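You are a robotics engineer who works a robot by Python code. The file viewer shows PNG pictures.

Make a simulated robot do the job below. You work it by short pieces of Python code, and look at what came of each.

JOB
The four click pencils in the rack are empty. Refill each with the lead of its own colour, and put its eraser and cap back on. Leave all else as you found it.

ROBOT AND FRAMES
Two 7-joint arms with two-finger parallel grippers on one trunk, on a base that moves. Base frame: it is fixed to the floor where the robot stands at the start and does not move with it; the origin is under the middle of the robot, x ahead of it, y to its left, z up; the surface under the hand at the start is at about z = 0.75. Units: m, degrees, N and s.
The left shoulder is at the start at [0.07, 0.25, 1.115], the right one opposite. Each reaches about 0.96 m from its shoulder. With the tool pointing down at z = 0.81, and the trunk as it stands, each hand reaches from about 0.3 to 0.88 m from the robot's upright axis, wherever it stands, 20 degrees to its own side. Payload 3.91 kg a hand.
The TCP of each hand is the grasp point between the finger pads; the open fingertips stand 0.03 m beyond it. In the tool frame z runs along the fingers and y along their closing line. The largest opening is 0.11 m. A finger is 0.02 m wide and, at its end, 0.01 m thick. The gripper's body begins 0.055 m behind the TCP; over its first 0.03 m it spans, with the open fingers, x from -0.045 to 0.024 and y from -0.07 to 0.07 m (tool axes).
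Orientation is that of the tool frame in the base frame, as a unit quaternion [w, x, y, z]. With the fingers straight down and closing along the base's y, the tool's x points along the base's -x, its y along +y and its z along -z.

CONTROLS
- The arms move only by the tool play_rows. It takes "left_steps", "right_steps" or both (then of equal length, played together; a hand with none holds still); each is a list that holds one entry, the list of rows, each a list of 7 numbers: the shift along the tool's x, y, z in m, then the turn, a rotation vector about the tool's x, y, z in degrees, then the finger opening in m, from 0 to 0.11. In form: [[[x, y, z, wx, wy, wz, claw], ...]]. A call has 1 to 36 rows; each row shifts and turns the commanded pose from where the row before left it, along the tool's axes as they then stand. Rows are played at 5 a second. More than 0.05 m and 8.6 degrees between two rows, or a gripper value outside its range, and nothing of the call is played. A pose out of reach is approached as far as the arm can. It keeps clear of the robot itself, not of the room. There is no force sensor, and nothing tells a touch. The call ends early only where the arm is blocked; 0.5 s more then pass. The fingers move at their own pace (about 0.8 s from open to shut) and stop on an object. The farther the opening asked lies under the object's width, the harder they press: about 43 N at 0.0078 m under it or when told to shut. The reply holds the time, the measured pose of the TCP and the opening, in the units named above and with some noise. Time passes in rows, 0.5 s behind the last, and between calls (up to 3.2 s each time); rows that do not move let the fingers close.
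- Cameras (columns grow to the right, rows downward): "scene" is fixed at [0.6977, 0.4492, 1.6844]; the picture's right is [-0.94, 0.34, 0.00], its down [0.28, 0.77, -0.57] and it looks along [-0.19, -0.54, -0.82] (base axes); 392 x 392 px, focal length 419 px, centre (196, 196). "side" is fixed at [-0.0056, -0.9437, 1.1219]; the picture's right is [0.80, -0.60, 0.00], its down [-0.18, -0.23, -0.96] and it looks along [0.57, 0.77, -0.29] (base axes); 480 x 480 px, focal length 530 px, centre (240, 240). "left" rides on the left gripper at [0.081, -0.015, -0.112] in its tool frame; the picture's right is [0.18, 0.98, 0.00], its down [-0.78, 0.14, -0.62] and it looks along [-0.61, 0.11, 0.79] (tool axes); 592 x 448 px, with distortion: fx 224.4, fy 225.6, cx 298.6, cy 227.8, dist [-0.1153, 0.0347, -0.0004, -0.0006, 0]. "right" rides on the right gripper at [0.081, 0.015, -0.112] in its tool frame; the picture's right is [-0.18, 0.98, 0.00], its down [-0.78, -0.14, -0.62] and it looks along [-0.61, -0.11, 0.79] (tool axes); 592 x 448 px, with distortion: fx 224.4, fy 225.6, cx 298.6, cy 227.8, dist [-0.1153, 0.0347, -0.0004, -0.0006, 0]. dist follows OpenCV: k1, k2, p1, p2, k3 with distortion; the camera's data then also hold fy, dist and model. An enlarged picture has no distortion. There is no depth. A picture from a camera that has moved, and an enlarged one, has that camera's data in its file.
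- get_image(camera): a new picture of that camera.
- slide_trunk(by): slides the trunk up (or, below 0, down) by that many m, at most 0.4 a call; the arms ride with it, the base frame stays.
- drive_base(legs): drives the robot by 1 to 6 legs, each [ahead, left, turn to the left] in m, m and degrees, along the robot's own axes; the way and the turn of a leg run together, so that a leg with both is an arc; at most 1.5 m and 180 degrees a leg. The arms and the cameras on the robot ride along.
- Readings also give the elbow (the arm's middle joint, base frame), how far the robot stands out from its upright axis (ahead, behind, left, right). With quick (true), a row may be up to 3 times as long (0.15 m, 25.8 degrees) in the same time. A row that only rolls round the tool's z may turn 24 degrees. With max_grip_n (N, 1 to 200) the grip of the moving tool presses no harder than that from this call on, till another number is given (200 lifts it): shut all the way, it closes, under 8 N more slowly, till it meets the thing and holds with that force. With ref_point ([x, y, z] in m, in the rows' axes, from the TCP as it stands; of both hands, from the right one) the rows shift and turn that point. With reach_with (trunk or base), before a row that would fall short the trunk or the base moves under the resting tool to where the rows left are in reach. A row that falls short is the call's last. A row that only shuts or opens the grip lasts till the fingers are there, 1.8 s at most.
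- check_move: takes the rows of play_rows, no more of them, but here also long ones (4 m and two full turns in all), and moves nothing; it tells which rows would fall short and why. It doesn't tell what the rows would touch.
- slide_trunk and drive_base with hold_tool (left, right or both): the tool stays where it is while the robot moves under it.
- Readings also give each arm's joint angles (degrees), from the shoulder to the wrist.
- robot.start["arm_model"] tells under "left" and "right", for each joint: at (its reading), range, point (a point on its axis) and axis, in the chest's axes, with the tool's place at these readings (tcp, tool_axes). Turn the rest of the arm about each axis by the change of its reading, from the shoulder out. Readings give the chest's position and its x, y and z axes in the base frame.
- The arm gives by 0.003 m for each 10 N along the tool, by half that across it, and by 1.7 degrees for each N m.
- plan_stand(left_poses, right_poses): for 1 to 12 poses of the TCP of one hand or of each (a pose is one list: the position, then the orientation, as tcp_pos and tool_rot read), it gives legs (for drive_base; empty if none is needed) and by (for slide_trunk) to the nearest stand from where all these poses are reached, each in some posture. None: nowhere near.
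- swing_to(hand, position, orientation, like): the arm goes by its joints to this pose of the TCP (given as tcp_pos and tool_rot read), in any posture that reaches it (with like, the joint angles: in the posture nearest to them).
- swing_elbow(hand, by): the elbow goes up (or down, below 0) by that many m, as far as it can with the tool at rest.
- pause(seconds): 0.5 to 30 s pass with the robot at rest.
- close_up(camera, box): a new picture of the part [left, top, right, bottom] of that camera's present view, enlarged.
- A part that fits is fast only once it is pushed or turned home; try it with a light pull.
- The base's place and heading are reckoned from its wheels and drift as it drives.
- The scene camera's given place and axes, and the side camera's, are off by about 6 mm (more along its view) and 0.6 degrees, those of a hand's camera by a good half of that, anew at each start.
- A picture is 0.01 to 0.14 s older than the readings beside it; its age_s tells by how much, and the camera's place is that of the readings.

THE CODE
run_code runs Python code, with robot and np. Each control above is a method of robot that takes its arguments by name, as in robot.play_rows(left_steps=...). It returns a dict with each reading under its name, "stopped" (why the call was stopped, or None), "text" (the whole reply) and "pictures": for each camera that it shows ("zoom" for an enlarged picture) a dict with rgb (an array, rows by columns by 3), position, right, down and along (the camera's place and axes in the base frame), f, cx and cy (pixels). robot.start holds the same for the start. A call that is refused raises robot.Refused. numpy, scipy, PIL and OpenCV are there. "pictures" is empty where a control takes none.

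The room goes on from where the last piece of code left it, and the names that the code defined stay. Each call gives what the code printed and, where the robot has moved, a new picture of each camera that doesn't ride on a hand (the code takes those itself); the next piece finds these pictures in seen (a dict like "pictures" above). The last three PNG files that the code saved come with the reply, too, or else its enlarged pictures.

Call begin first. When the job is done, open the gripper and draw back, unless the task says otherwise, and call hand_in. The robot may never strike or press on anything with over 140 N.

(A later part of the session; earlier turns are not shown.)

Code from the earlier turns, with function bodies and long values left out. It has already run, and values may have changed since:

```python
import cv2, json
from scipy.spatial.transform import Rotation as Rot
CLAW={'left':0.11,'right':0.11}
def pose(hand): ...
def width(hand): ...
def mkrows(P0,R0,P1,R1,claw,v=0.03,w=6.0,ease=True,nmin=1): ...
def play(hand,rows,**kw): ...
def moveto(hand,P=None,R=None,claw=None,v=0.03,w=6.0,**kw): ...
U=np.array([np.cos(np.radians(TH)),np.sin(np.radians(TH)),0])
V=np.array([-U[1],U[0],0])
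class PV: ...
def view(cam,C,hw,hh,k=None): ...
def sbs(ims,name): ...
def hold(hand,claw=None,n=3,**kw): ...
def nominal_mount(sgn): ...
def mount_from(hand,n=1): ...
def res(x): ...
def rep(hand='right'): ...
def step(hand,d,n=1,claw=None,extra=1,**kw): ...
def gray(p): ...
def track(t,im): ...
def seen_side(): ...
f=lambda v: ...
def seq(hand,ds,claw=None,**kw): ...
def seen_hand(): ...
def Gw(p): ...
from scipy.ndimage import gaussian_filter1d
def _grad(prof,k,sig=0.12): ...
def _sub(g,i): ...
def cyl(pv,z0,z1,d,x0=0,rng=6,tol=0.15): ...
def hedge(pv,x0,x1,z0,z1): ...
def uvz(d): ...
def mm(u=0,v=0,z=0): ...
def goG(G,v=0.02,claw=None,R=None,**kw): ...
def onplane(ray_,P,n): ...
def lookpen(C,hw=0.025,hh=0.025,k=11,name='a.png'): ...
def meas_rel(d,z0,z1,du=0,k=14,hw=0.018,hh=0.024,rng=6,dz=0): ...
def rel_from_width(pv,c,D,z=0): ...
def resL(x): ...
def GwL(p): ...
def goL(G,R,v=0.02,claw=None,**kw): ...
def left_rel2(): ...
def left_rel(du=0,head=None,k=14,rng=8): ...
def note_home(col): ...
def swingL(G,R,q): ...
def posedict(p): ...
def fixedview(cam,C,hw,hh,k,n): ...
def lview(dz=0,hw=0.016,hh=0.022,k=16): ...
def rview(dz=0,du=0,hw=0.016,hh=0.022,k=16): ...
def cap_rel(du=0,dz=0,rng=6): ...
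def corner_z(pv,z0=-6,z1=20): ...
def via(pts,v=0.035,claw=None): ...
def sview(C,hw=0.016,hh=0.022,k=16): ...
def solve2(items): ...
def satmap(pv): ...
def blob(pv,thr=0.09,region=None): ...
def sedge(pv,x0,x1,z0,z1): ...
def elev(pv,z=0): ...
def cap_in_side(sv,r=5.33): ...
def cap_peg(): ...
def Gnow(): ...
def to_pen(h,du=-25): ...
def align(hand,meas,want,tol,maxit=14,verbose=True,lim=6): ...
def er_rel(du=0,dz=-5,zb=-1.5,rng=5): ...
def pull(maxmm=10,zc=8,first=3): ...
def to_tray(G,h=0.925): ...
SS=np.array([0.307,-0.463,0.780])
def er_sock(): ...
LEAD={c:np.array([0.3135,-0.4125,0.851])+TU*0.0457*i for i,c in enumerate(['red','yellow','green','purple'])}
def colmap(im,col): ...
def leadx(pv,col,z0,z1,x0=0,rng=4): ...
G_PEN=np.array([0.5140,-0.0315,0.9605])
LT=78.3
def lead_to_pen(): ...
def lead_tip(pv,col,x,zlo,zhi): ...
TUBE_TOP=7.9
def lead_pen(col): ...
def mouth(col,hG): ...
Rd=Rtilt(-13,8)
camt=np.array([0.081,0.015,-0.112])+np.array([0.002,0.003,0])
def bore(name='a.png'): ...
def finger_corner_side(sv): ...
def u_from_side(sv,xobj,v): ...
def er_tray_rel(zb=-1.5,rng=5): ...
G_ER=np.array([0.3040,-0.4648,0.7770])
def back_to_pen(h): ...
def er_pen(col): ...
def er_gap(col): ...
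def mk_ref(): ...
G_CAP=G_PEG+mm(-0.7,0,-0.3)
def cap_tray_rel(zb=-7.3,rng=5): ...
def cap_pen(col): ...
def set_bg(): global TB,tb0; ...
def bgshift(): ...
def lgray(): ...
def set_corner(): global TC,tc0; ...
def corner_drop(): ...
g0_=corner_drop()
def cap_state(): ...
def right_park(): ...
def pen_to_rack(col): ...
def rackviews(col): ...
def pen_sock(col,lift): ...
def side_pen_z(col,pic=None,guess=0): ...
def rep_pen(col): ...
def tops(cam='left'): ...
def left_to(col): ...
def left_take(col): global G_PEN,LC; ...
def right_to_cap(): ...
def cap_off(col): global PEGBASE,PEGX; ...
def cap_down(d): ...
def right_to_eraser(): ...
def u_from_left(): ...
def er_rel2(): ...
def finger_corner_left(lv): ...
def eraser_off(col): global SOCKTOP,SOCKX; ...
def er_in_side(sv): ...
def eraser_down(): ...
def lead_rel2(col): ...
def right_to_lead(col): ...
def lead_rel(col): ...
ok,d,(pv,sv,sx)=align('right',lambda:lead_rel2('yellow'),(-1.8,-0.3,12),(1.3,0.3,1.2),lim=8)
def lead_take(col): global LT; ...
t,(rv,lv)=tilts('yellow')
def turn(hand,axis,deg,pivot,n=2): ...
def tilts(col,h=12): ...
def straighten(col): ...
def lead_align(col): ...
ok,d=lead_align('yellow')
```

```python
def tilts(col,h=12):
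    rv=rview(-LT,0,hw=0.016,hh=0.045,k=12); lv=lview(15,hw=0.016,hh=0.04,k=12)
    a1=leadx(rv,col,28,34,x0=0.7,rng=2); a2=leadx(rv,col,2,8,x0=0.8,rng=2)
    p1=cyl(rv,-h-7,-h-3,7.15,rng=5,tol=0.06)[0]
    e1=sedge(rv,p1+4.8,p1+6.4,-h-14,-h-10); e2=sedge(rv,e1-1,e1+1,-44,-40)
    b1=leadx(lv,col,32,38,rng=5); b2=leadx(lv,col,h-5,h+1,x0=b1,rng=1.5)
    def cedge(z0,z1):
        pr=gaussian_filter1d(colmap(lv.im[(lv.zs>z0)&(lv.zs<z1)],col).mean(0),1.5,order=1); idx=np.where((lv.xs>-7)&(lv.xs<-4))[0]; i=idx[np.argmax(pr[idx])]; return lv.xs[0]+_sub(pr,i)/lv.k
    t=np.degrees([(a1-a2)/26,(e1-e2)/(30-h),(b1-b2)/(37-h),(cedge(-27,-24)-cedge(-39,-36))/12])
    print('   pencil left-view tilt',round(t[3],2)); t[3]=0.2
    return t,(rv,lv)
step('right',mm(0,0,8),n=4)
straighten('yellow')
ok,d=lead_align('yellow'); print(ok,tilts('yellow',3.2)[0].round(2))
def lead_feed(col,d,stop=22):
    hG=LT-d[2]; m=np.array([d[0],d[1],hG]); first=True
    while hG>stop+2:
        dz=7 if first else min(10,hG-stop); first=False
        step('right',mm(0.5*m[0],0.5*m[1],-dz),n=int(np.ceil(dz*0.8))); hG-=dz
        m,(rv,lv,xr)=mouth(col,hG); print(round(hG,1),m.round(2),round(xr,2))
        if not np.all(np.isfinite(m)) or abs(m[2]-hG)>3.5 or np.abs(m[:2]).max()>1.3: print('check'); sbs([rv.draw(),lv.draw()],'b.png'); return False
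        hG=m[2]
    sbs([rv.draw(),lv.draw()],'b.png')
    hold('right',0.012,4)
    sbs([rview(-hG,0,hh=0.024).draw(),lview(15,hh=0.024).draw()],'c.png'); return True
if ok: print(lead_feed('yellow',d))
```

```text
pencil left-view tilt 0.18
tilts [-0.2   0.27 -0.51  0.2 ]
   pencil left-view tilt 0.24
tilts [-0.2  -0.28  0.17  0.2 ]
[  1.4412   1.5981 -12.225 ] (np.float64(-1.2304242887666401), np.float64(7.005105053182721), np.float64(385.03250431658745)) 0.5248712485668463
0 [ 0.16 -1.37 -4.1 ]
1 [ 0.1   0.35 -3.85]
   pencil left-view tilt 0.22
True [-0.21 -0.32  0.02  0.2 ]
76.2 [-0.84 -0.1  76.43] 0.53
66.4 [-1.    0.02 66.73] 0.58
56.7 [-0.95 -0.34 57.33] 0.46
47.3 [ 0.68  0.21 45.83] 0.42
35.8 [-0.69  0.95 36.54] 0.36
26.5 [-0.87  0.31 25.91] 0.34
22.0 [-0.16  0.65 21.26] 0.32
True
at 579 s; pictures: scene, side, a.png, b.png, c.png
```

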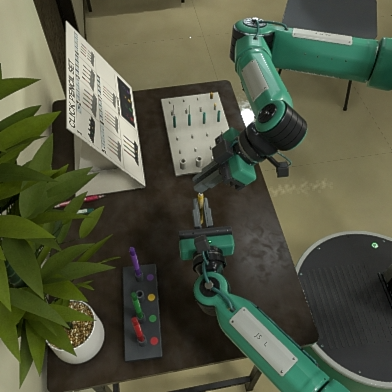

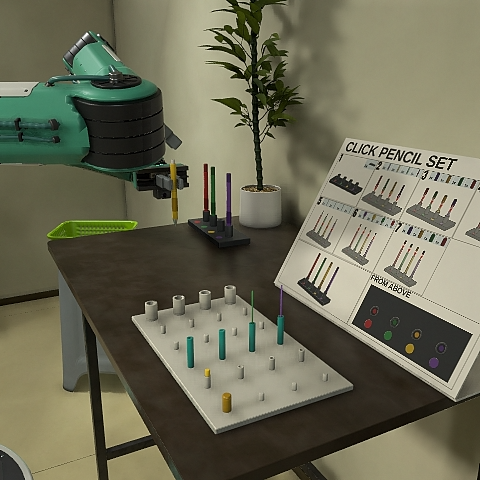

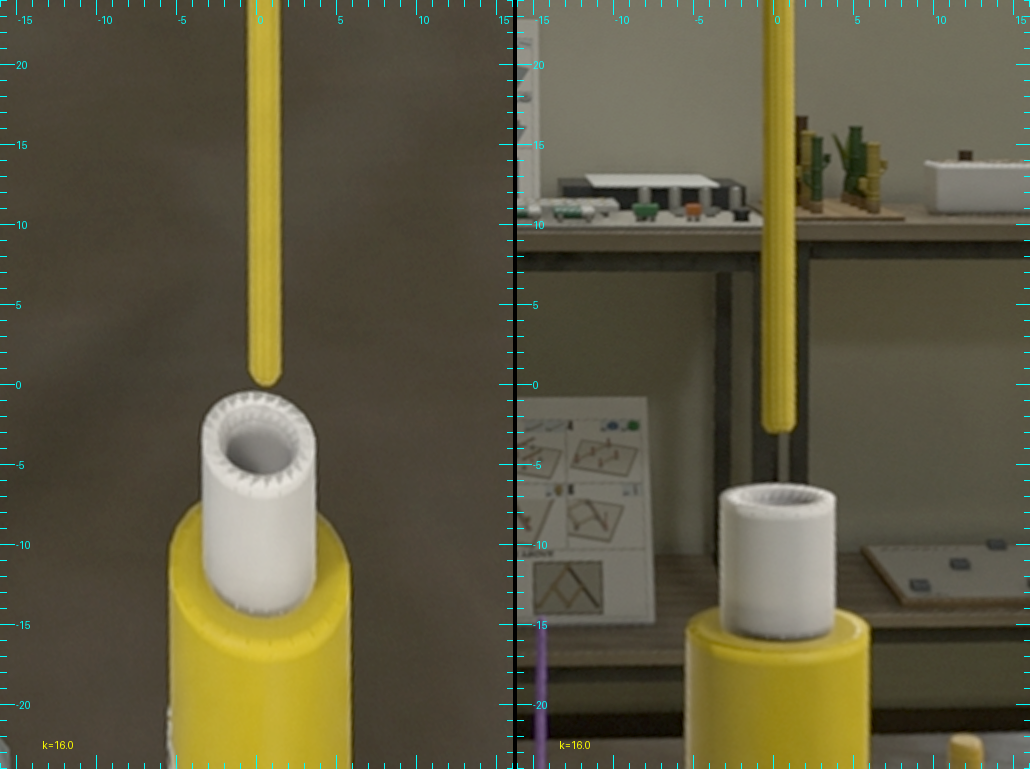

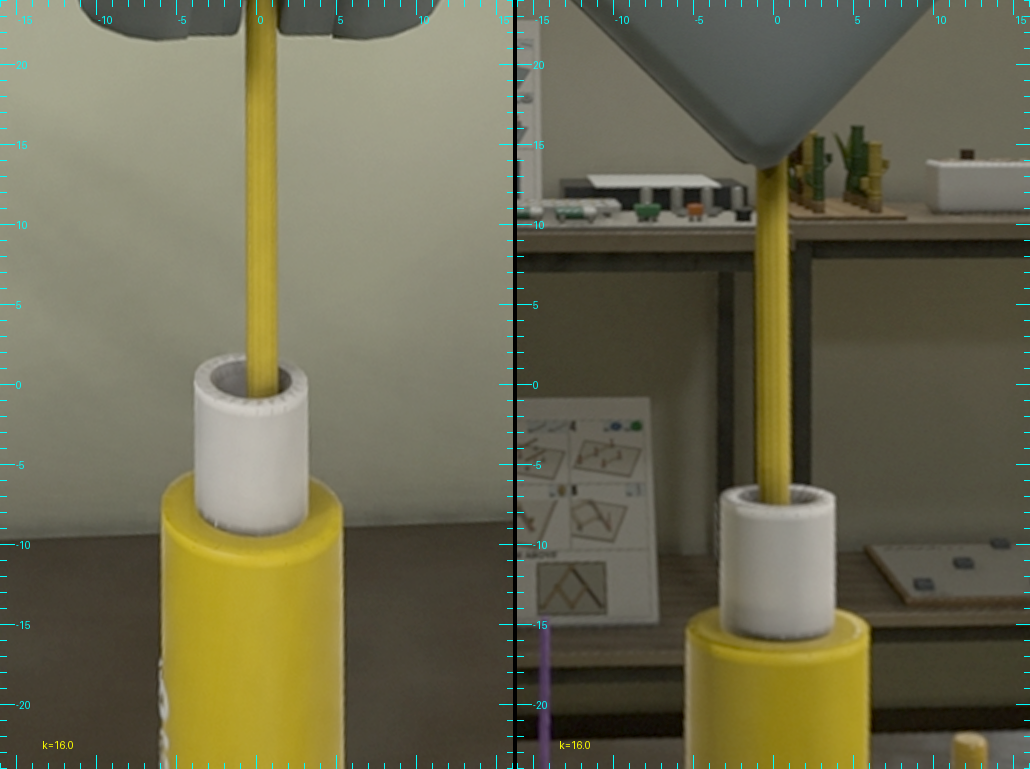

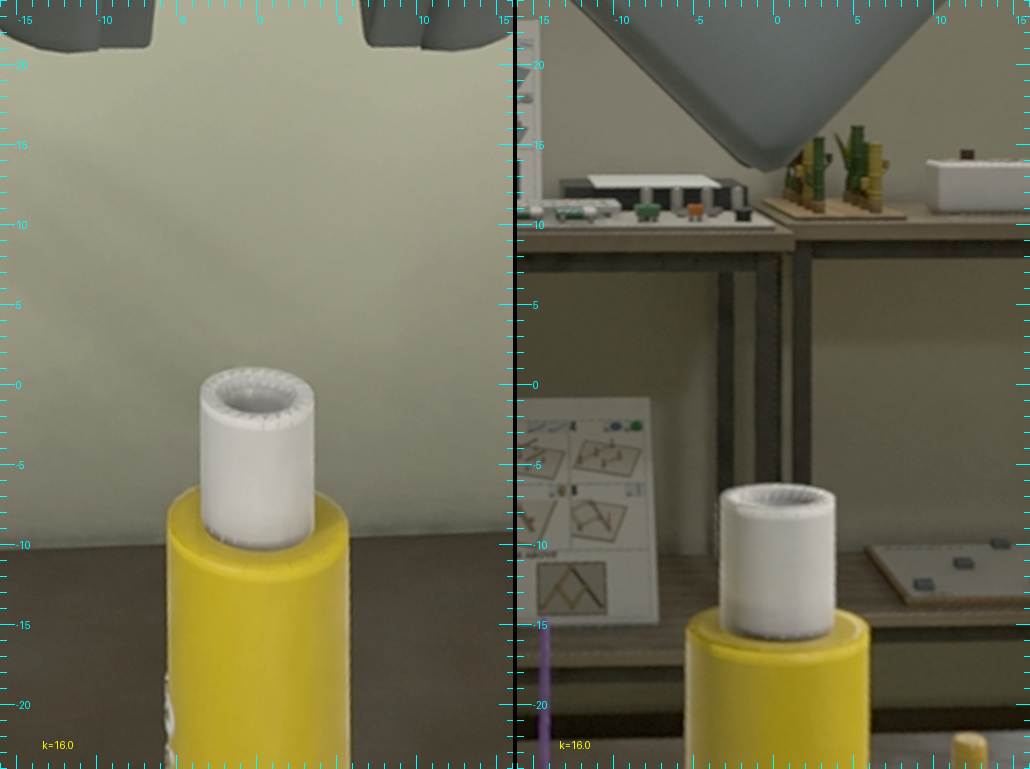

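```python
def bore_check():
    step('right',mm(0,0,22),n=3)
    Pt=G_PEN+mm(0,0,8+165)-Rd@camt+mm(-1,3,0)
    moveto('right',Pt,Rd,v=0.02,w=5); bore('a.png')
    goG(G_PEN+mm(0,-40,70),v=0.02,w=5,claw=0.024)
def eraser_take():
    via([(0.44,-0.22,0.985),G_ER*[1,1,0]+[0,0,0.925]],claw=0.024)
    via([G_ER+mm(0,0,20)],v=0.02)
    via([G_ER+mm(0,0,4)],v=0.005)
    d,_=er_tray_rel(-5); print(d); assert abs(d[2]+5)<3.5 and np.abs(d[:2]).max()<5
    step('right',mm(0.8*(d[0]+1.2),0.8*(d[1]+0.25),0.8*(d[2]+1.8)),n=3)
    ok,d,(pv,sv)=align('right',lambda:er_tray_rel(-2.0),(-1.2,-0.25,-1.8),(1.2,0.3,0.5)); assert ok
    hold('right',0.0,1,max_grip_n=25); hold('right',0.0,2); print('width',width('right'))
    a0=rview(-5).draw([(0,5)])
    step('right',mm(0,0,14),n=7)
    sbs([a0,rview(-5).draw([(0,5)]),sview(SS+mm(0,0,5)).draw()],'b.png')
    assert 0.004<width('right')<0.0062
    back_to_pen(25)
bore_check(); eraser_take()
d,(rv,lv,*info)=er_pen('yellow'); print(d,info); sbs([rv.draw(),lv.draw()],'c.png')
```

```text
right at [ 0.6042 -0.072   1.0332] err mm [-0.3 -2.3 -0.7] deg [ 0.22 -0.11 -0.22] w 0.0118
right at [ 0.4883 -0.069   1.0554] err mm [-1.1 -0.2 -0.3] deg [-0.06  0.18  0.29] w 0.0239
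G [ 0.3057 -0.4639  0.9263] err [1.5 1.3 1.3] deg [-0.09  0.25 -0.23] [  79.1  101.5  -78.5  125.6 -110.9   49.8 -146.3] w 0.0239
G [ 0.3054 -0.4641  0.7963] err [ 1.2  1.  -0.7] deg [-0.15 -0.06  0.14] [  67.9   98.3  -89.2  122.7 -134.2   33.4 -130.5] w 0.0239
G [ 0.303  -0.4663  0.7809] err [-0.7 -1.7 -0.1] deg [ 0.28 -0.26 -0.05] [  67.    97.8  -90.8  122.  -137.6   31.7 -127.4] w 0.0239
[-0.999   1.2966 -5.4784]
0 [-0.64  0.93 -1.56]
1 [-0.72 -0.4  -2.23]
width 0.0046
G [ 0.3026 -0.4619  0.924 ] err [-1.  -0.8 -1. ] deg [ 0.08 -0.13 -0.14] [  72.9  102.3  -73.6  126.  -110.9   47.5 -145.5] w 0.0046
G [ 0.5067 -0.0629  0.9939] err [-0.1 -0.4 -1.3] deg [-0.22  0.05  0.35] [  86.9   30.6  -74.4  117.1 -131.5   97.5 -102.2] w 0.0046
G [ 0.5127 -0.0329  0.984 ] err [-1.   0.2 -1.2] deg [0.16 0.01 0.01] [  86.7   26.2  -75.8  115.  -133.    98.4  -99.5] w 0.0046
[  0.3506   1.9846 -14.4218] [(np.float64(-3.6875), np.float64(6.5625), (np.float64(0.446423838928272), np.float64(3.858242839213771), np.float64(85.84691215448366)), np.float64(7.0)), (np.float64(-1.770935085120378), np.float64(7.0827955733975845), np.float64(195.90427351719194)), np.float64(0.25095948072906893)]
at 609 s; pictures: scene, side, a.png, b.png, c.png
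```

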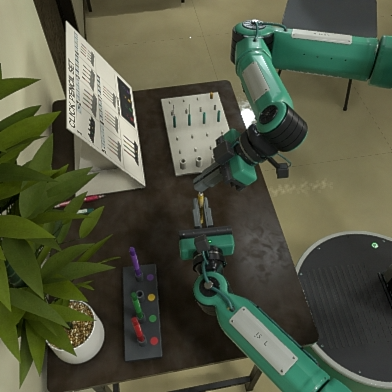

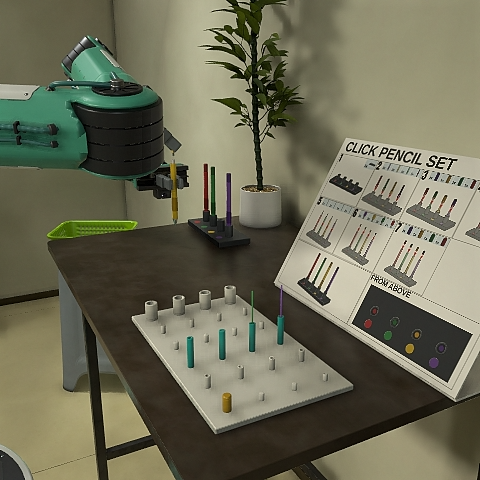

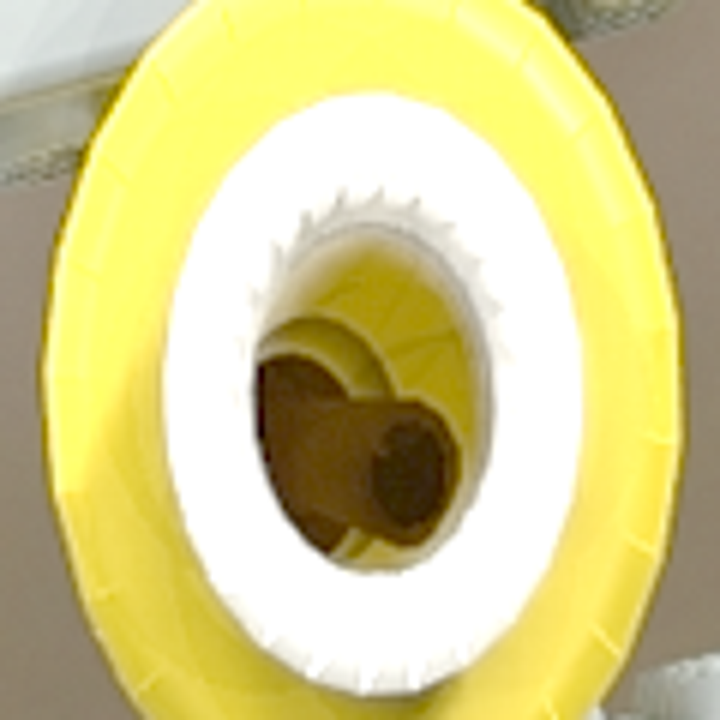

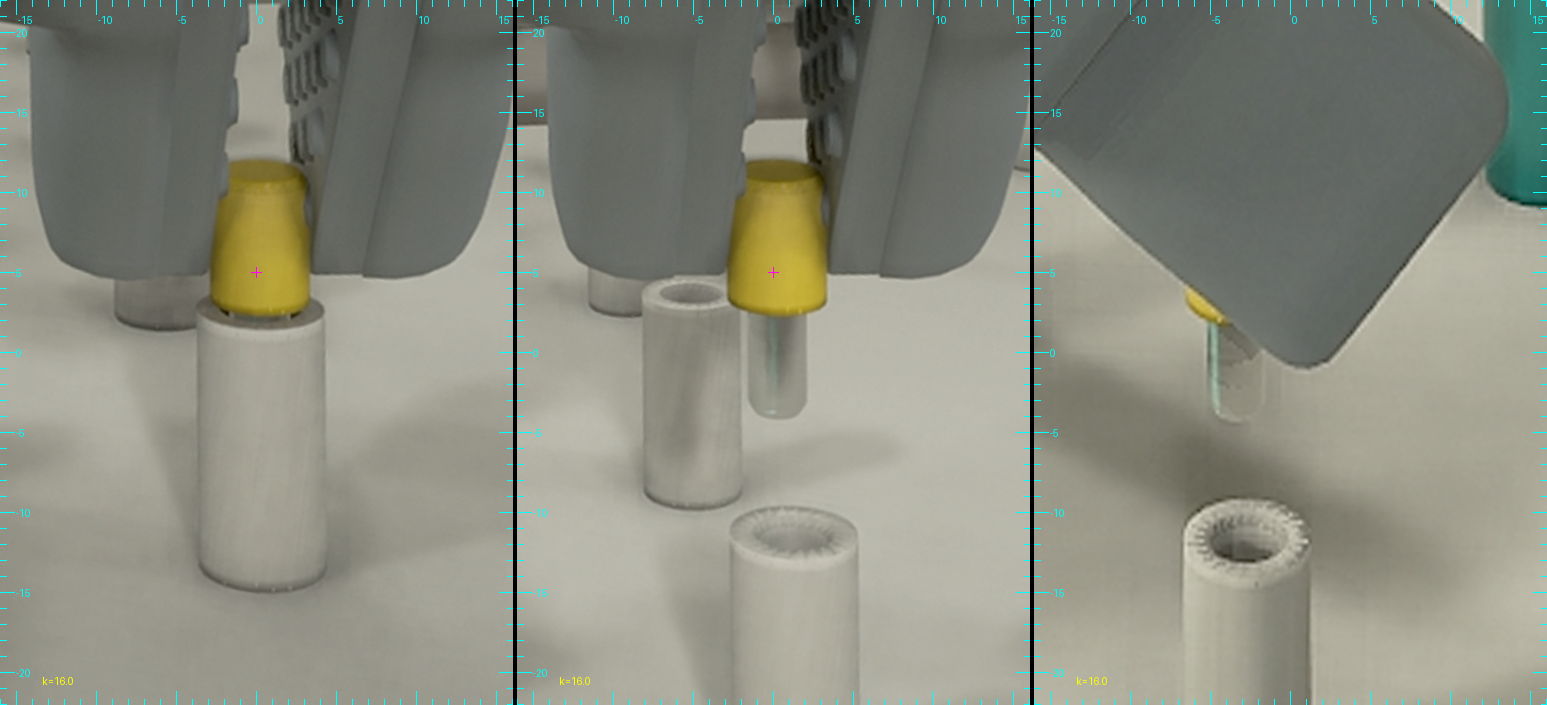

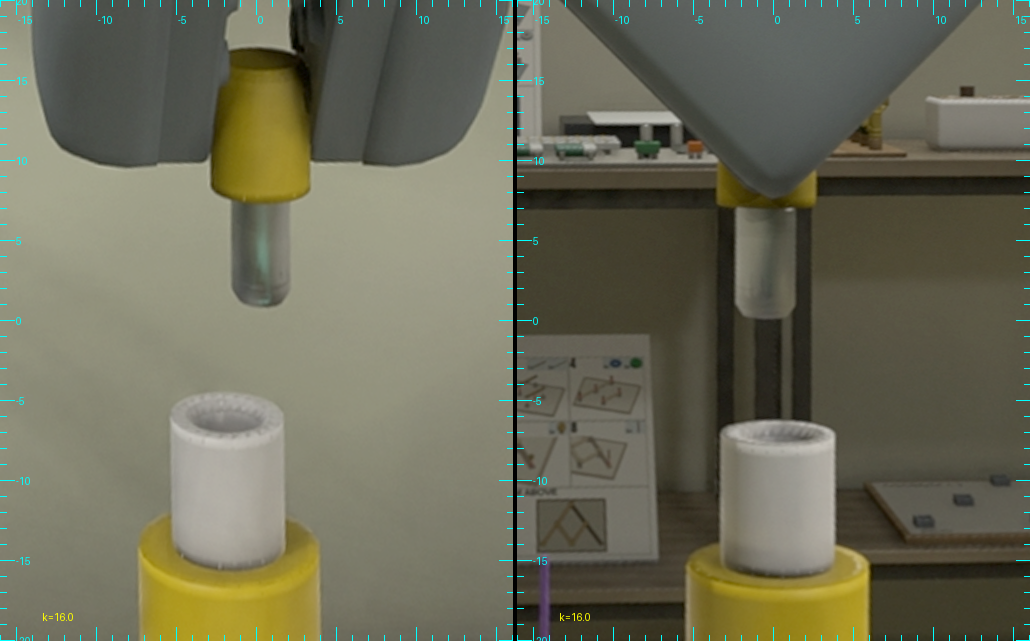

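```python
def er_pen(col):
    lv=lview(15,hh=0.02); tx=cyl(lv,-13.5,-11,7.2,rng=1.5,tol=0.06)[0]
    cm=cv2.GaussianBlur(colmap(lv.im,col),(0,0),1.2); ref=np.median(cm[lv.zs<-17.5][:,np.abs(lv.xs-tx)<4])
    reg=((lv.zs>-8.6)&(lv.zs<14))[:,None]&(np.abs(lv.xs)<7)[None,:]
    m=(cm>0.5*ref)&reg; m=cv2.morphologyEx(m.astype(np.uint8),cv2.MORPH_OPEN,np.ones((5,5),np.uint8))>0
    zf=lv.zs[m.any(1)].min(); xs=lv.xs[m[lv.zs<zf+2.8].any(0)]; mid=(xs.min()+xs.max())/2
    st=cyl(lv,max(zf-5,-6),zf-1.5,3.8,x0=mid,rng=0.8,tol=0.06) if zf>-3.5 else (mid,0,0)
    h=zf+15+2.6*elev(lv,zf)-TUBE_TOP
    rv=rview(-10,0,hh=0.02); xr=cyl(rv,8.4,9.4,6.2,x0=0.25,rng=1.0,tol=0.06)[0]; zc=8-h
    c=cyl(rv,zc-6.5,zc-3,7.15,x0=xr,rng=4,tol=0.06)
    d=solve2([(rv,xr,c[0]),(lv,st[0],tx)])
    return np.array([d[0],d[1],-h]),(rv,lv,(xs.min(),xs.max(),st,zf),c,xr)
def er_state(col):
    d,_=er_pen(col); f_,g_,rv=er_gap(col); return np.array([d[0],d[1],g_-8.44,bgshift()[1]]).round(2)
def seat(state,tries=4):
    for t in range(tries):
        c=state(); print(' start',c)
        for i in range(14):
            lat=np.nan_to_num(c[:2]); lat=np.clip(lat,-0.6,0.6)
            step('right',mm(0.4*lat[0],0.4*lat[1],-1.2),n=1); c=state(); print('  down',c)
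            if c[3]<-0.62: break
        gmin=c[2]; n_neutral=None; opened=False
        for i in range(12):
            lat=np.clip(np.nan_to_num(c[:2]),-0.5,0.5); lat=np.where(np.abs(lat)>0.15,lat,0)
            step('right',mm(0.5*lat[0],0.5*lat[1],1),n=1); c=state(); print('  up  ',c)
            if c[2]>gmin+0.65: opened=True; break
            if c[3]>0.1: break
        if not opened:
            gp=c[2]; step('right',mm(0,0,-5),n=4); c=state(); print('  press test',c)
            if abs(c[2]-gp)<0.12 and c[3]<-0.25:
                step('right',mm(0,0,3),n=3); print('  FAST',state()); return True
            step('right',mm(0,0,5),n=4)
        print(' not caught'); step('right',mm(0,0,2),n=2)
    return False
def eraser_in(col):
    ok,d,(rv,lv,*info)=align('right',lambda:er_pen(col),(0,0,-9.4),(0.55,0.5,1.0)); assert ok
    step('right',mm(0.4*d[0],0.4*d[1],d[2]+3.8),n=6)
    d,(rv,lv,*info)=er_pen(col); print(d); sbs([rv.draw(),lv.draw()],'a.png')
    assert d[2]>-5.6 and np.abs(d[:2]).max()<0.9
    set_bg()
    ok=seat(lambda:er_state(col),tries=1)
    sbs([rview(-10,0,hh=0.02).draw(),lview(15,hh=0.02).draw()],'b.png'); return ok
print(eraser_in('yellow'))
```

```text
0 [ -0.59   2.08 -14.42]
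1 [ -0.34   1.71 -10.75]
2 [-0.43  1.14 -9.58]
3 [-0.58  0.52 -8.48]
4 [-0.78 -0.17 -9.46]
5 [-0.79 -0.17 -9.46]
6 [ 0.2   0.31 -9.58]
[ 0.5422 -0.2084 -3.5845]
 start [ 0.54 -0.21  3.1   0.  ]
  down [ 0.48  0.22  2.69 -0.11]
  down [ 0.51  0.21  2.35 -0.1 ]
  down [ 0.34 -0.02  0.25 -0.04]
  down [ 0.02 -0.09 -0.2  -0.06]
  down [-0.11 -0.07 -0.16 -0.21]
  down [-0.11 -0.07 -0.15 -0.2 ]
  down [-0.14 -0.06 -0.16 -0.53]
  down [-0.14 -0.05 -0.13 -0.73]
  up   [-0.11 -0.06 -0.15 -0.48]
  up   [-0.12 -0.06 -0.14 -0.45]
  up   [-0.09 -0.08 -0.15 -0.23]
  up   [-0.09 -0.08 -0.16 -0.13]
  up   [-0.08 -0.07 -0.14 -0.23]
  up   [-0.12 -0.07 -0.15  0.09]
  up   [-0.09 -0.08 -0.16  0.29]
  press test [-0.12 -0.06 -0.15 -0.59]
  FAST [-0.12 -0.08 -0.16  0.11]
True
at 624 s; pictures: scene, side, a.png, b.png
```

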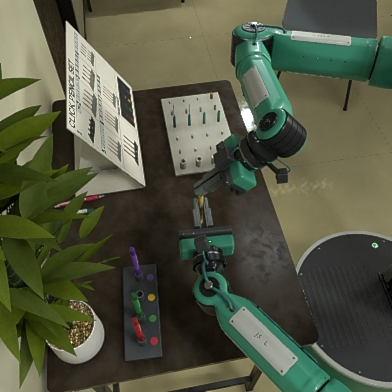

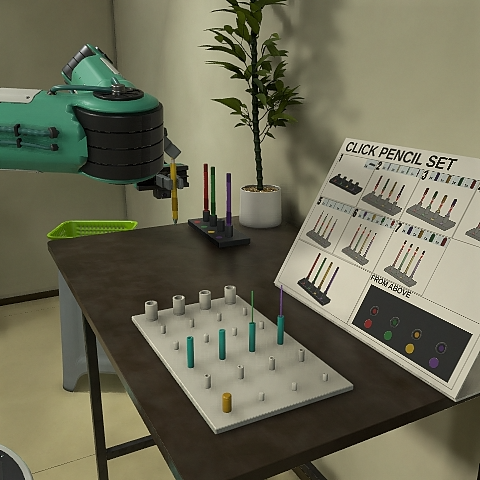

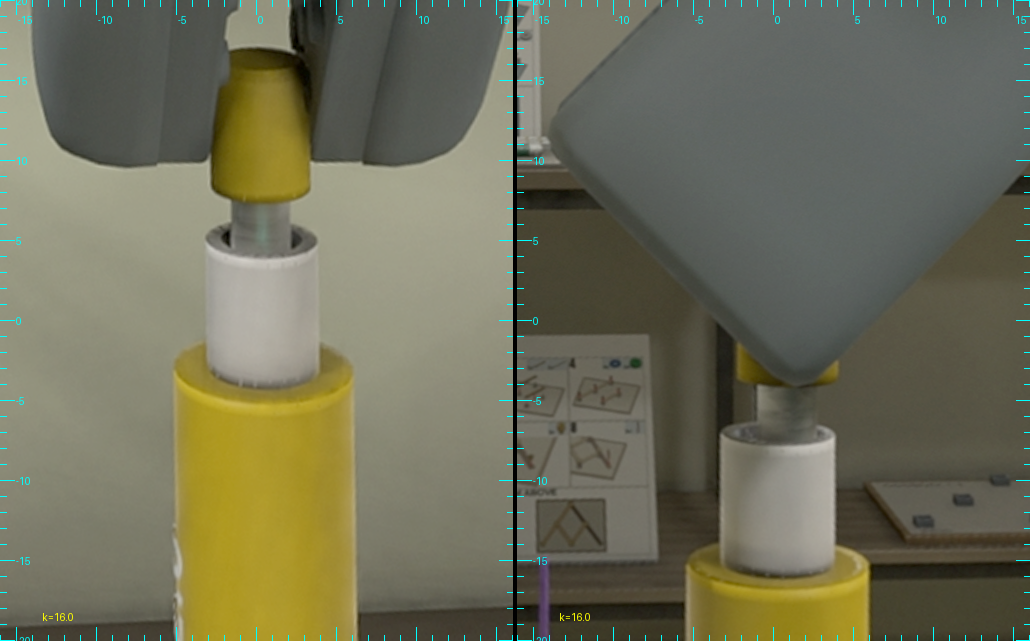

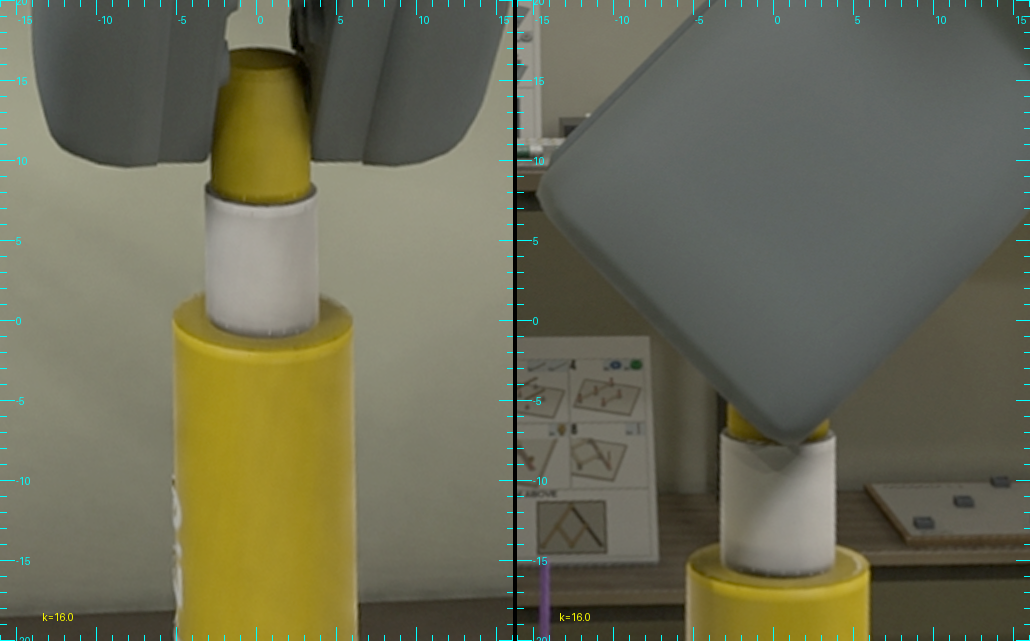

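```python
def release_and_cap(col):
    if bgshift()[1]>0.03: step('right',mm(0,0,-1.3),n=1)
    hold('right',0.028,4)
    step('right',mm(0,0,22),n=5)
    lv=lview(12,hh=0.026); print('eraser top',hedge(lv,-1,1,2.5,6.5),'barrel rim',hedge(lv,3,4,-15,-12.6))
    sbs([rview(-14,hh=0.026).draw([(0,14)]),lv.draw([(0,-12)])],'a.png')
    via([Gnow()+mm(-10,-15,5),(0.44,-0.22,0.985),G_CAP*[1,1,0]+[0,0,0.925]])
    via([G_CAP+mm(0,0,25)],v=0.02)
    via([G_CAP+mm(0,0,4)],v=0.005)
    d,_=cap_tray_rel(-11); print(d); assert abs(d[2]+11)<4 and np.abs(d[:2]).max()<5
    step('right',mm(0.8*(d[0]+1.2),0.8*(d[1]+0.25),0.8*(d[2]+7.6)),n=3)
    ok,d,(pv,sv)=align('right',lambda:cap_tray_rel(-8),(-1.2,-0.25,-7.6),(1.3,0.3,0.8)); assert ok
    hold('right',0.0,1,max_grip_n=30); hold('right',0.0,2); print('width',width('right'))
    step('right',mm(0,0,16),n=8)
    assert 0.009<width('right')<0.011
    back_to_pen(16+7.6+8)
    d,(rv,lv,*info)=cap_pen(col); print(d,info)
    sbs([rv.draw(),lv.draw()],'b.png')
release_and_cap('yellow')
```

```text
eraser top 4.58036370284675 barrel rim -13.617913156469164
G [ 0.2945 -0.5168  0.9255] err [-1.3  1.   0.5] deg [ 0.2   0.   -0.09] [  69.   104.6  -71.3  118.5 -102.    43.1 -157.3] w 0.0276
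G [ 0.2955 -0.5193  0.7893] err [ 0.3 -1.2 -2.9] deg [-0.28  0.31 -0.05] [  60.6   99.5  -84.4  115.  -125.4   26.2 -140.7] w 0.0276
G [ 0.2966 -0.5161  0.7732] err [0.6 2.2 2. ] deg [ 0.15 -0.5  -0.1 ] [  60.1   98.6  -86.7  114.3 -130.6   23.7 -136. ] w 0.0276
[ -1.9348   0.5669 -13.5102]
0 [-0.77  0.65 -8.69]
1 [-0.71  0.47 -8.19]
2 [-2.48  0.08 -7.53]
3 [-1.43 -1.83 -7.72]
4 [-1.27 -0.81 -7.41]
5 [-0.17 -0.18 -7.87]
width 0.0098
G [ 0.2947 -0.5173  0.9243] err [ 1.  -0.6 -0.7] deg [ 0.04 -0.24  0.22] [  67.8  104.8  -70.9  118.5 -102.    42.  -157.5] w 0.0098
G [ 0.5066 -0.0629  1.001 ] err [-0.2 -0.4 -0.9] deg [-0.25 -0.05  0.1 ] [  84.6   29.3  -70.3  116.7 -132.9  100.4 -104.4] w 0.0098
G [ 0.5152 -0.0331  0.9935] err [1.5 0.6 1.7] deg [ 0.45 -0.28  0.14] [  84.6   25.4  -71.7  114.5 -134.3  100.7 -102.1] w 0.0098
[ -2.4974   1.9124 -25.9912] [np.float64(13.6875), np.float64(-2.4141064602201894), np.float64(0.21537082358151238), (np.float64(-1.2812769010620517), np.float64(11.528630275000065), np.float64(453.65487641402876)), np.float64(0.3604883870414568)]
at 657 s; pictures: scene, side, a.png, b.png
```

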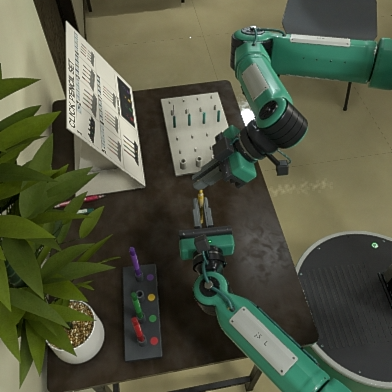

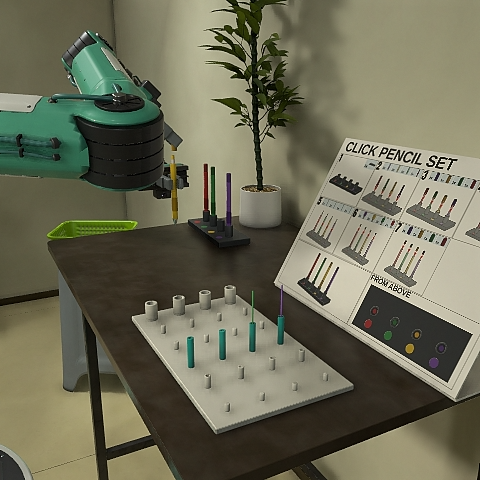

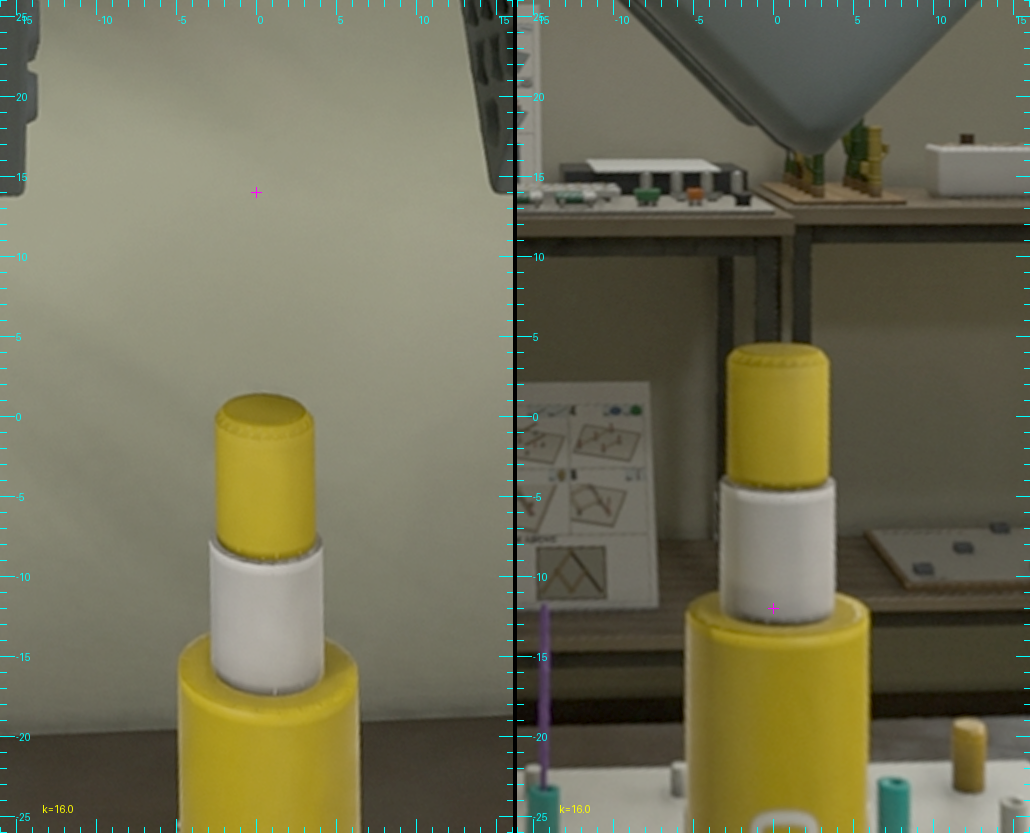

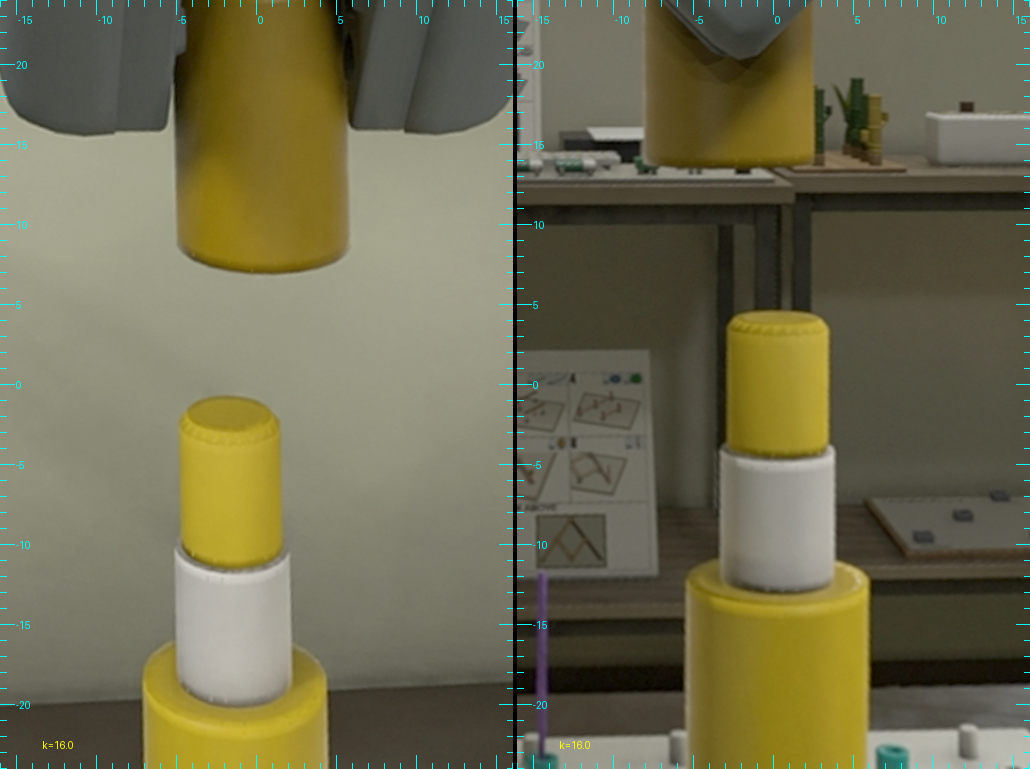

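```python
def cap_tilt(col,h):
    rv=rview(-28,0,hh=0.028,k=14); zc=28-8-h
    e=cyl(rv,zc+9.5,zc+13.5,6.2,rng=5,tol=0.06)[0]; b=cyl(rv,zc-9,zc-4,11.15,x0=e,rng=1,tol=0.06)[0]
    return np.degrees((e-b)/18)+0.2
def cap_state():
    op=g0_-corner_drop(); lv=lview(5,hh=0.018); rv=rview(-5,0,hh=0.018)
    bl=cyl(lv,-10.5,-7.5,11.25,rng=1.5,tol=0.05)[0]; cl=cyl(lv,-4+op*0.85,-1+op*0.85,10.8,x0=bl,rng=1.0,tol=0.05)[0]
    cr=cyl(rv,-2,3,10.8,x0=0.35,rng=1,tol=0.05)[0]; br=cyl(rv,-11-op,-7-op,11.15,x0=cr,rng=1.0,tol=0.05)[0]
    d=solve2([(rv,cr,br),(lv,cl,bl)]); return np.array([d[0],d[1],op,bgshift()[1]]).round(2)
def cap_on(col):
    global g0_
    for i in range(3):
        d,_=cap_pen(col); a=cap_tilt(col,-d[2]); print('tilt',round(a,2),d.round(2))
        if not abs(a)>0.55: break
        assert abs(a)<3
        turn('right',U,0.8*a,Gnow())
    step('right',mm(d[0],d[1],d[2]+20.5),n=5)
    ok,d,(rv,lv,*info)=align('right',lambda:cap_pen(col),(0,0,-18.7),(0.55,0.55,1.2)); assert ok
    step('right',mm(0.4*d[0],0.4*d[1],d[2]+11),n=7)
    d,(rv,lv,*info)=cap_pen(col); print(d); assert np.abs(d[:2]).max()<1.0 and d[2]>-13.5
    step('right',mm(0.5*d[0],0.5*d[1],d[2]+4.5),n=6)
    d,(rv,lv,*info)=cap_pen(col); print(d); sbs([rv.draw(),lv.draw()],'a.png'); assert np.abs(d[:2]).max()<0.9 and d[2]>-6.7
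    set_bg(); set_corner(); g0_=-d[2]*1.17
    ok=seat(cap_state,tries=3)
    sbs([rview().draw([(0,0)]),lview(5).draw([(0,-5)])],'b.png'); return ok
print(cap_on('yellow'))
```

```text
tilt -0.93 [ -2.5    1.91 -25.99]
tilt 0.06 [ -1.04   2.55 -26.05]
0 [ -0.34   1.   -21.06]
1 [ -0.8    0.13 -18.92]
2 [ -0.19   0.48 -18.56]
[  0.2246  -0.185  -10.0265]
[-0.3879  0.1249 -4.4815]
 start [-0.4   0.1   5.25  0.  ]
  down [-0.41 -0.37  4.28  0.18]
  down [-0.32 -0.66  3.17  0.43]
  down [-0.24 -0.73  1.73  0.42]
  down [0.26 0.19 0.15 0.07]
  down [ 0.2   0.29 -0.06 -0.2 ]
  down [ 0.03 -0.02  0.02 -0.25]
  down [-0.02 -0.07 -0.02 -0.61]
  down [-0.   -0.06 -0.04 -0.46]
  down [ 0.01 -0.06 -0.04 -0.74]
  up   [-0.   -0.03 -0.12 -0.45]
  up   [ 0.   -0.07 -0.02 -0.57]
  up   [-0.01 -0.03 -0.07 -0.36]
  up   [-0.01 -0.04  0.02 -0.4 ]
  up   [-0.02 -0.05  0.07 -0.26]
  up   [-0.02 -0.07  0.08 -0.15]
  up   [-0.01 -0.08  0.12  0.11]
  press test [-0.   -0.03 -0.03 -0.4 ]
 not caught
 start [-0.03 -0.07  0.09  0.62]
  down [-0.03 -0.06  0.1   0.35]
  down [-0.03 -0.06  0.1  -0.15]
  down [-0.03 -0.05  0.1  -0.17]
  down [-0.02 -0.05  0.04 -0.28]
  down [-0.02 -0.04  0.04 -0.41]
  down [-0.01 -0.03  0.01 -0.71]
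  up   [-0.01 -0.04  0.   -0.59]
  up   [-0.02 -0.04  0.04 -0.42]
  up   [-0.02 -0.05  0.04 -0.22]
  up   [-0.02 -0.05  0.07 -0.14]
  up   [-0.02 -0.05  0.08 -0.12]
  up   [-0.03 -0.06  0.11  0.21]
  press test [-0.   -0.04  0.01 -0.31]
  FAST [-0.01 -0.05  0.05 -0.01]
True
at 696 s; pictures: scene, side, a.png, b.png
```

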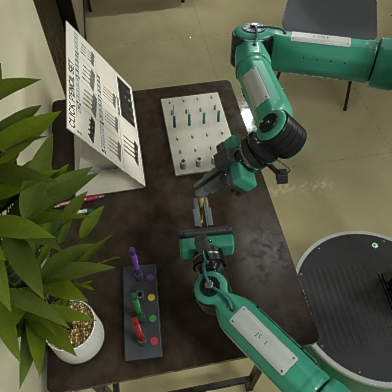

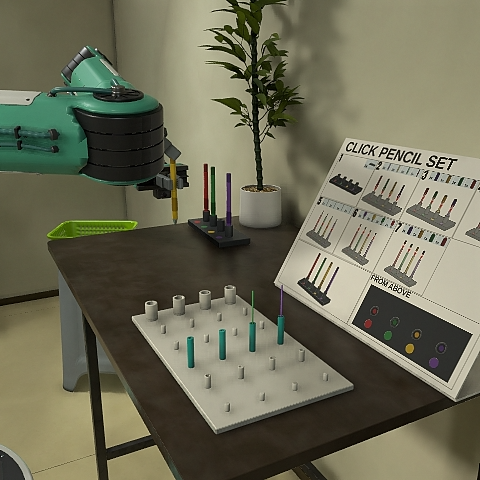

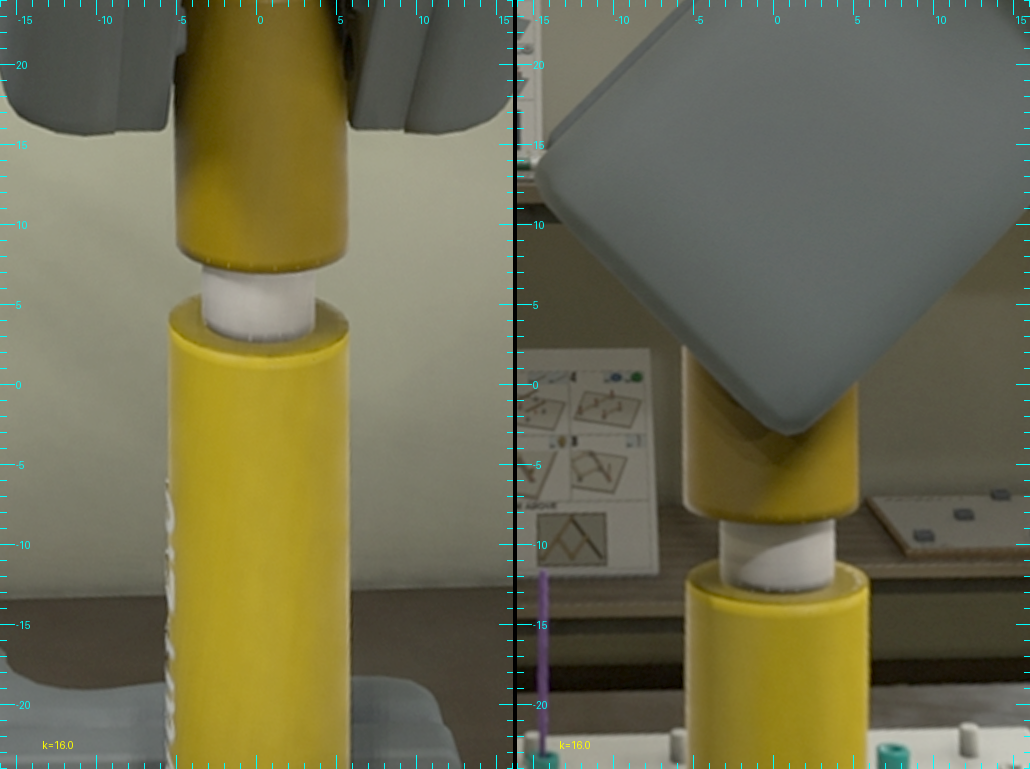

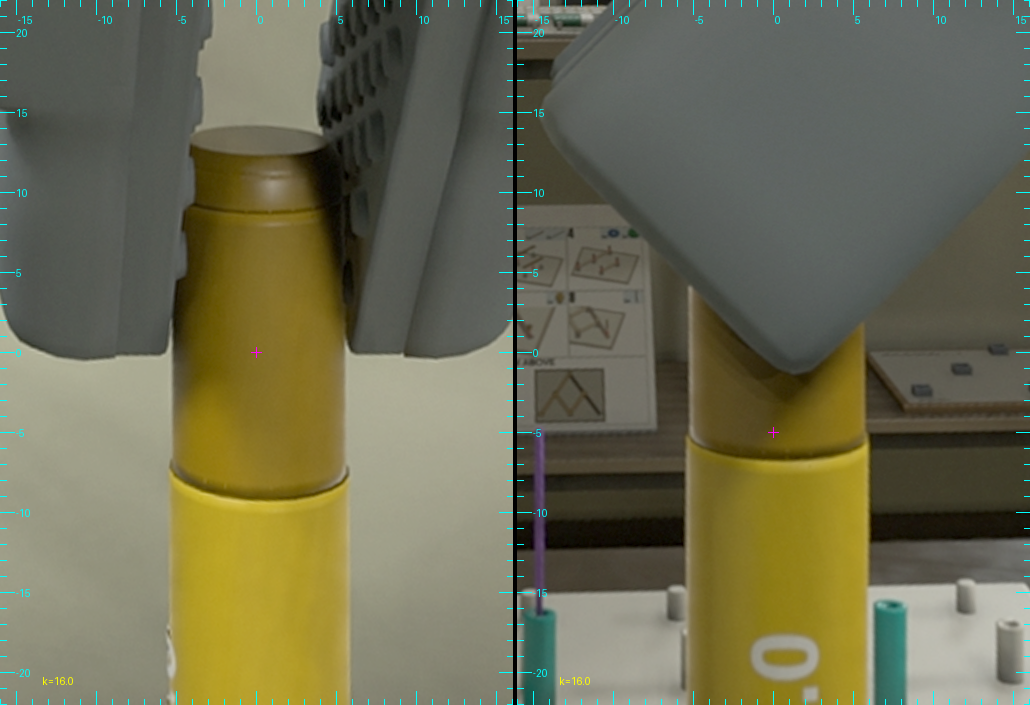

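```python
def seat(state,tries=3):
    for t in range(tries):
        c=state(); print(' start',c)
        for i in range(14):
            lat=np.clip(np.nan_to_num(c[:2]),-0.6,0.6)
            step('right',mm(0.4*lat[0],0.4*lat[1],-1.2),n=1); c=state(); print('  down',c)
            if c[3]<-0.62: break
        gmin=c[2]; opened=False
        for i in range(12):
            lat=np.clip(np.nan_to_num(c[:2]),-0.5,0.5); lat=np.where(np.abs(lat)>0.15,lat,0)
            step('right',mm(0.5*lat[0],0.5*lat[1],1),n=1); c=state(); print('  up  ',c)
            if c[2]>gmin+0.65: opened=True; break
            if c[3]>0.12: break
        if not opened:
            cp=c; step('right',mm(0,0,-5),n=4); c=state(); print('  press test',c)
            if abs(c[2]-cp[2])<0.19 and c[3]<-0.2 and np.abs(c[:2]).max()<0.2:
                step('right',mm(0,0,2.5),n=3); print('  FAST',state()); return True
            step('right',mm(0,0,3),n=3)
        print(' not caught')
    return False
def release_cap_and_back(col):
    hold('right',0.03,4)
    step('right',mm(-25,0,15),n=5)
    lv=lview(8,hh=0.022); print('cap top',hedge(lv,-1,1,10,16),'seam',hedge(lv,-1,1,-12,-7))
    sbs([rview(-5,25).draw(),lv.draw()],'a.png')
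    right_park(); pen_to_rack(col)
    print('in hand',left_rel(0)[0])
    d,(vs,vr,inf)=pen_sock(col,39); print(d,np.array(inf)); sbs([vs.draw(),vr.draw()],'b.png'); return d
d=release_cap_and_back('yellow')
```

```text
cap top 13.052429235828011 seam -9.754382789864792
G [ 0.422  -0.2078  0.9755] err [1.5 2.6 0.5] deg [-0.11 -0.07  0.04] [  83.3   58.5  -71.8  132.3 -127.4   87.5 -109.3] w 0.0298
left [0.5598 0.1691 0.9343] [-0.17 -0.06  0.01] [ 69.1  45.5 -92.5 126.4 -23.4 -82.  -84.6] [0.3692, 0.5812, 0.9756] 0.0098
left at [0.6187 0.0874 0.899 ] err mm [-1.4  0.7  1.9] deg [0.43 0.2  0.25] w 0.0098
  joints [ 69.8  31.8 -91.9 106.6 -21.8 -76.1 -83.3] elbow [0.4065, 0.4983, 0.952]
left at [0.6789 0.0734 0.8928] err mm [ 0.3  0.2 -0.3] deg [ 0.    0.   -0.32] w 0.0098
  joints [ 70.4  28.4 -90.5  94.8 -21.8 -67.4 -80.9] elbow [0.4117, 0.4745, 0.95]
in hand [ 2.0312 -0.2879 38.8216]
[-0.8374  1.0881  0.    ] [[ 0.31 10.58 -0.87 18.73]
 [ 2.68 10.89  1.31 18.65]]
at 710 s; pictures: scene, side, a.png, b.png
```

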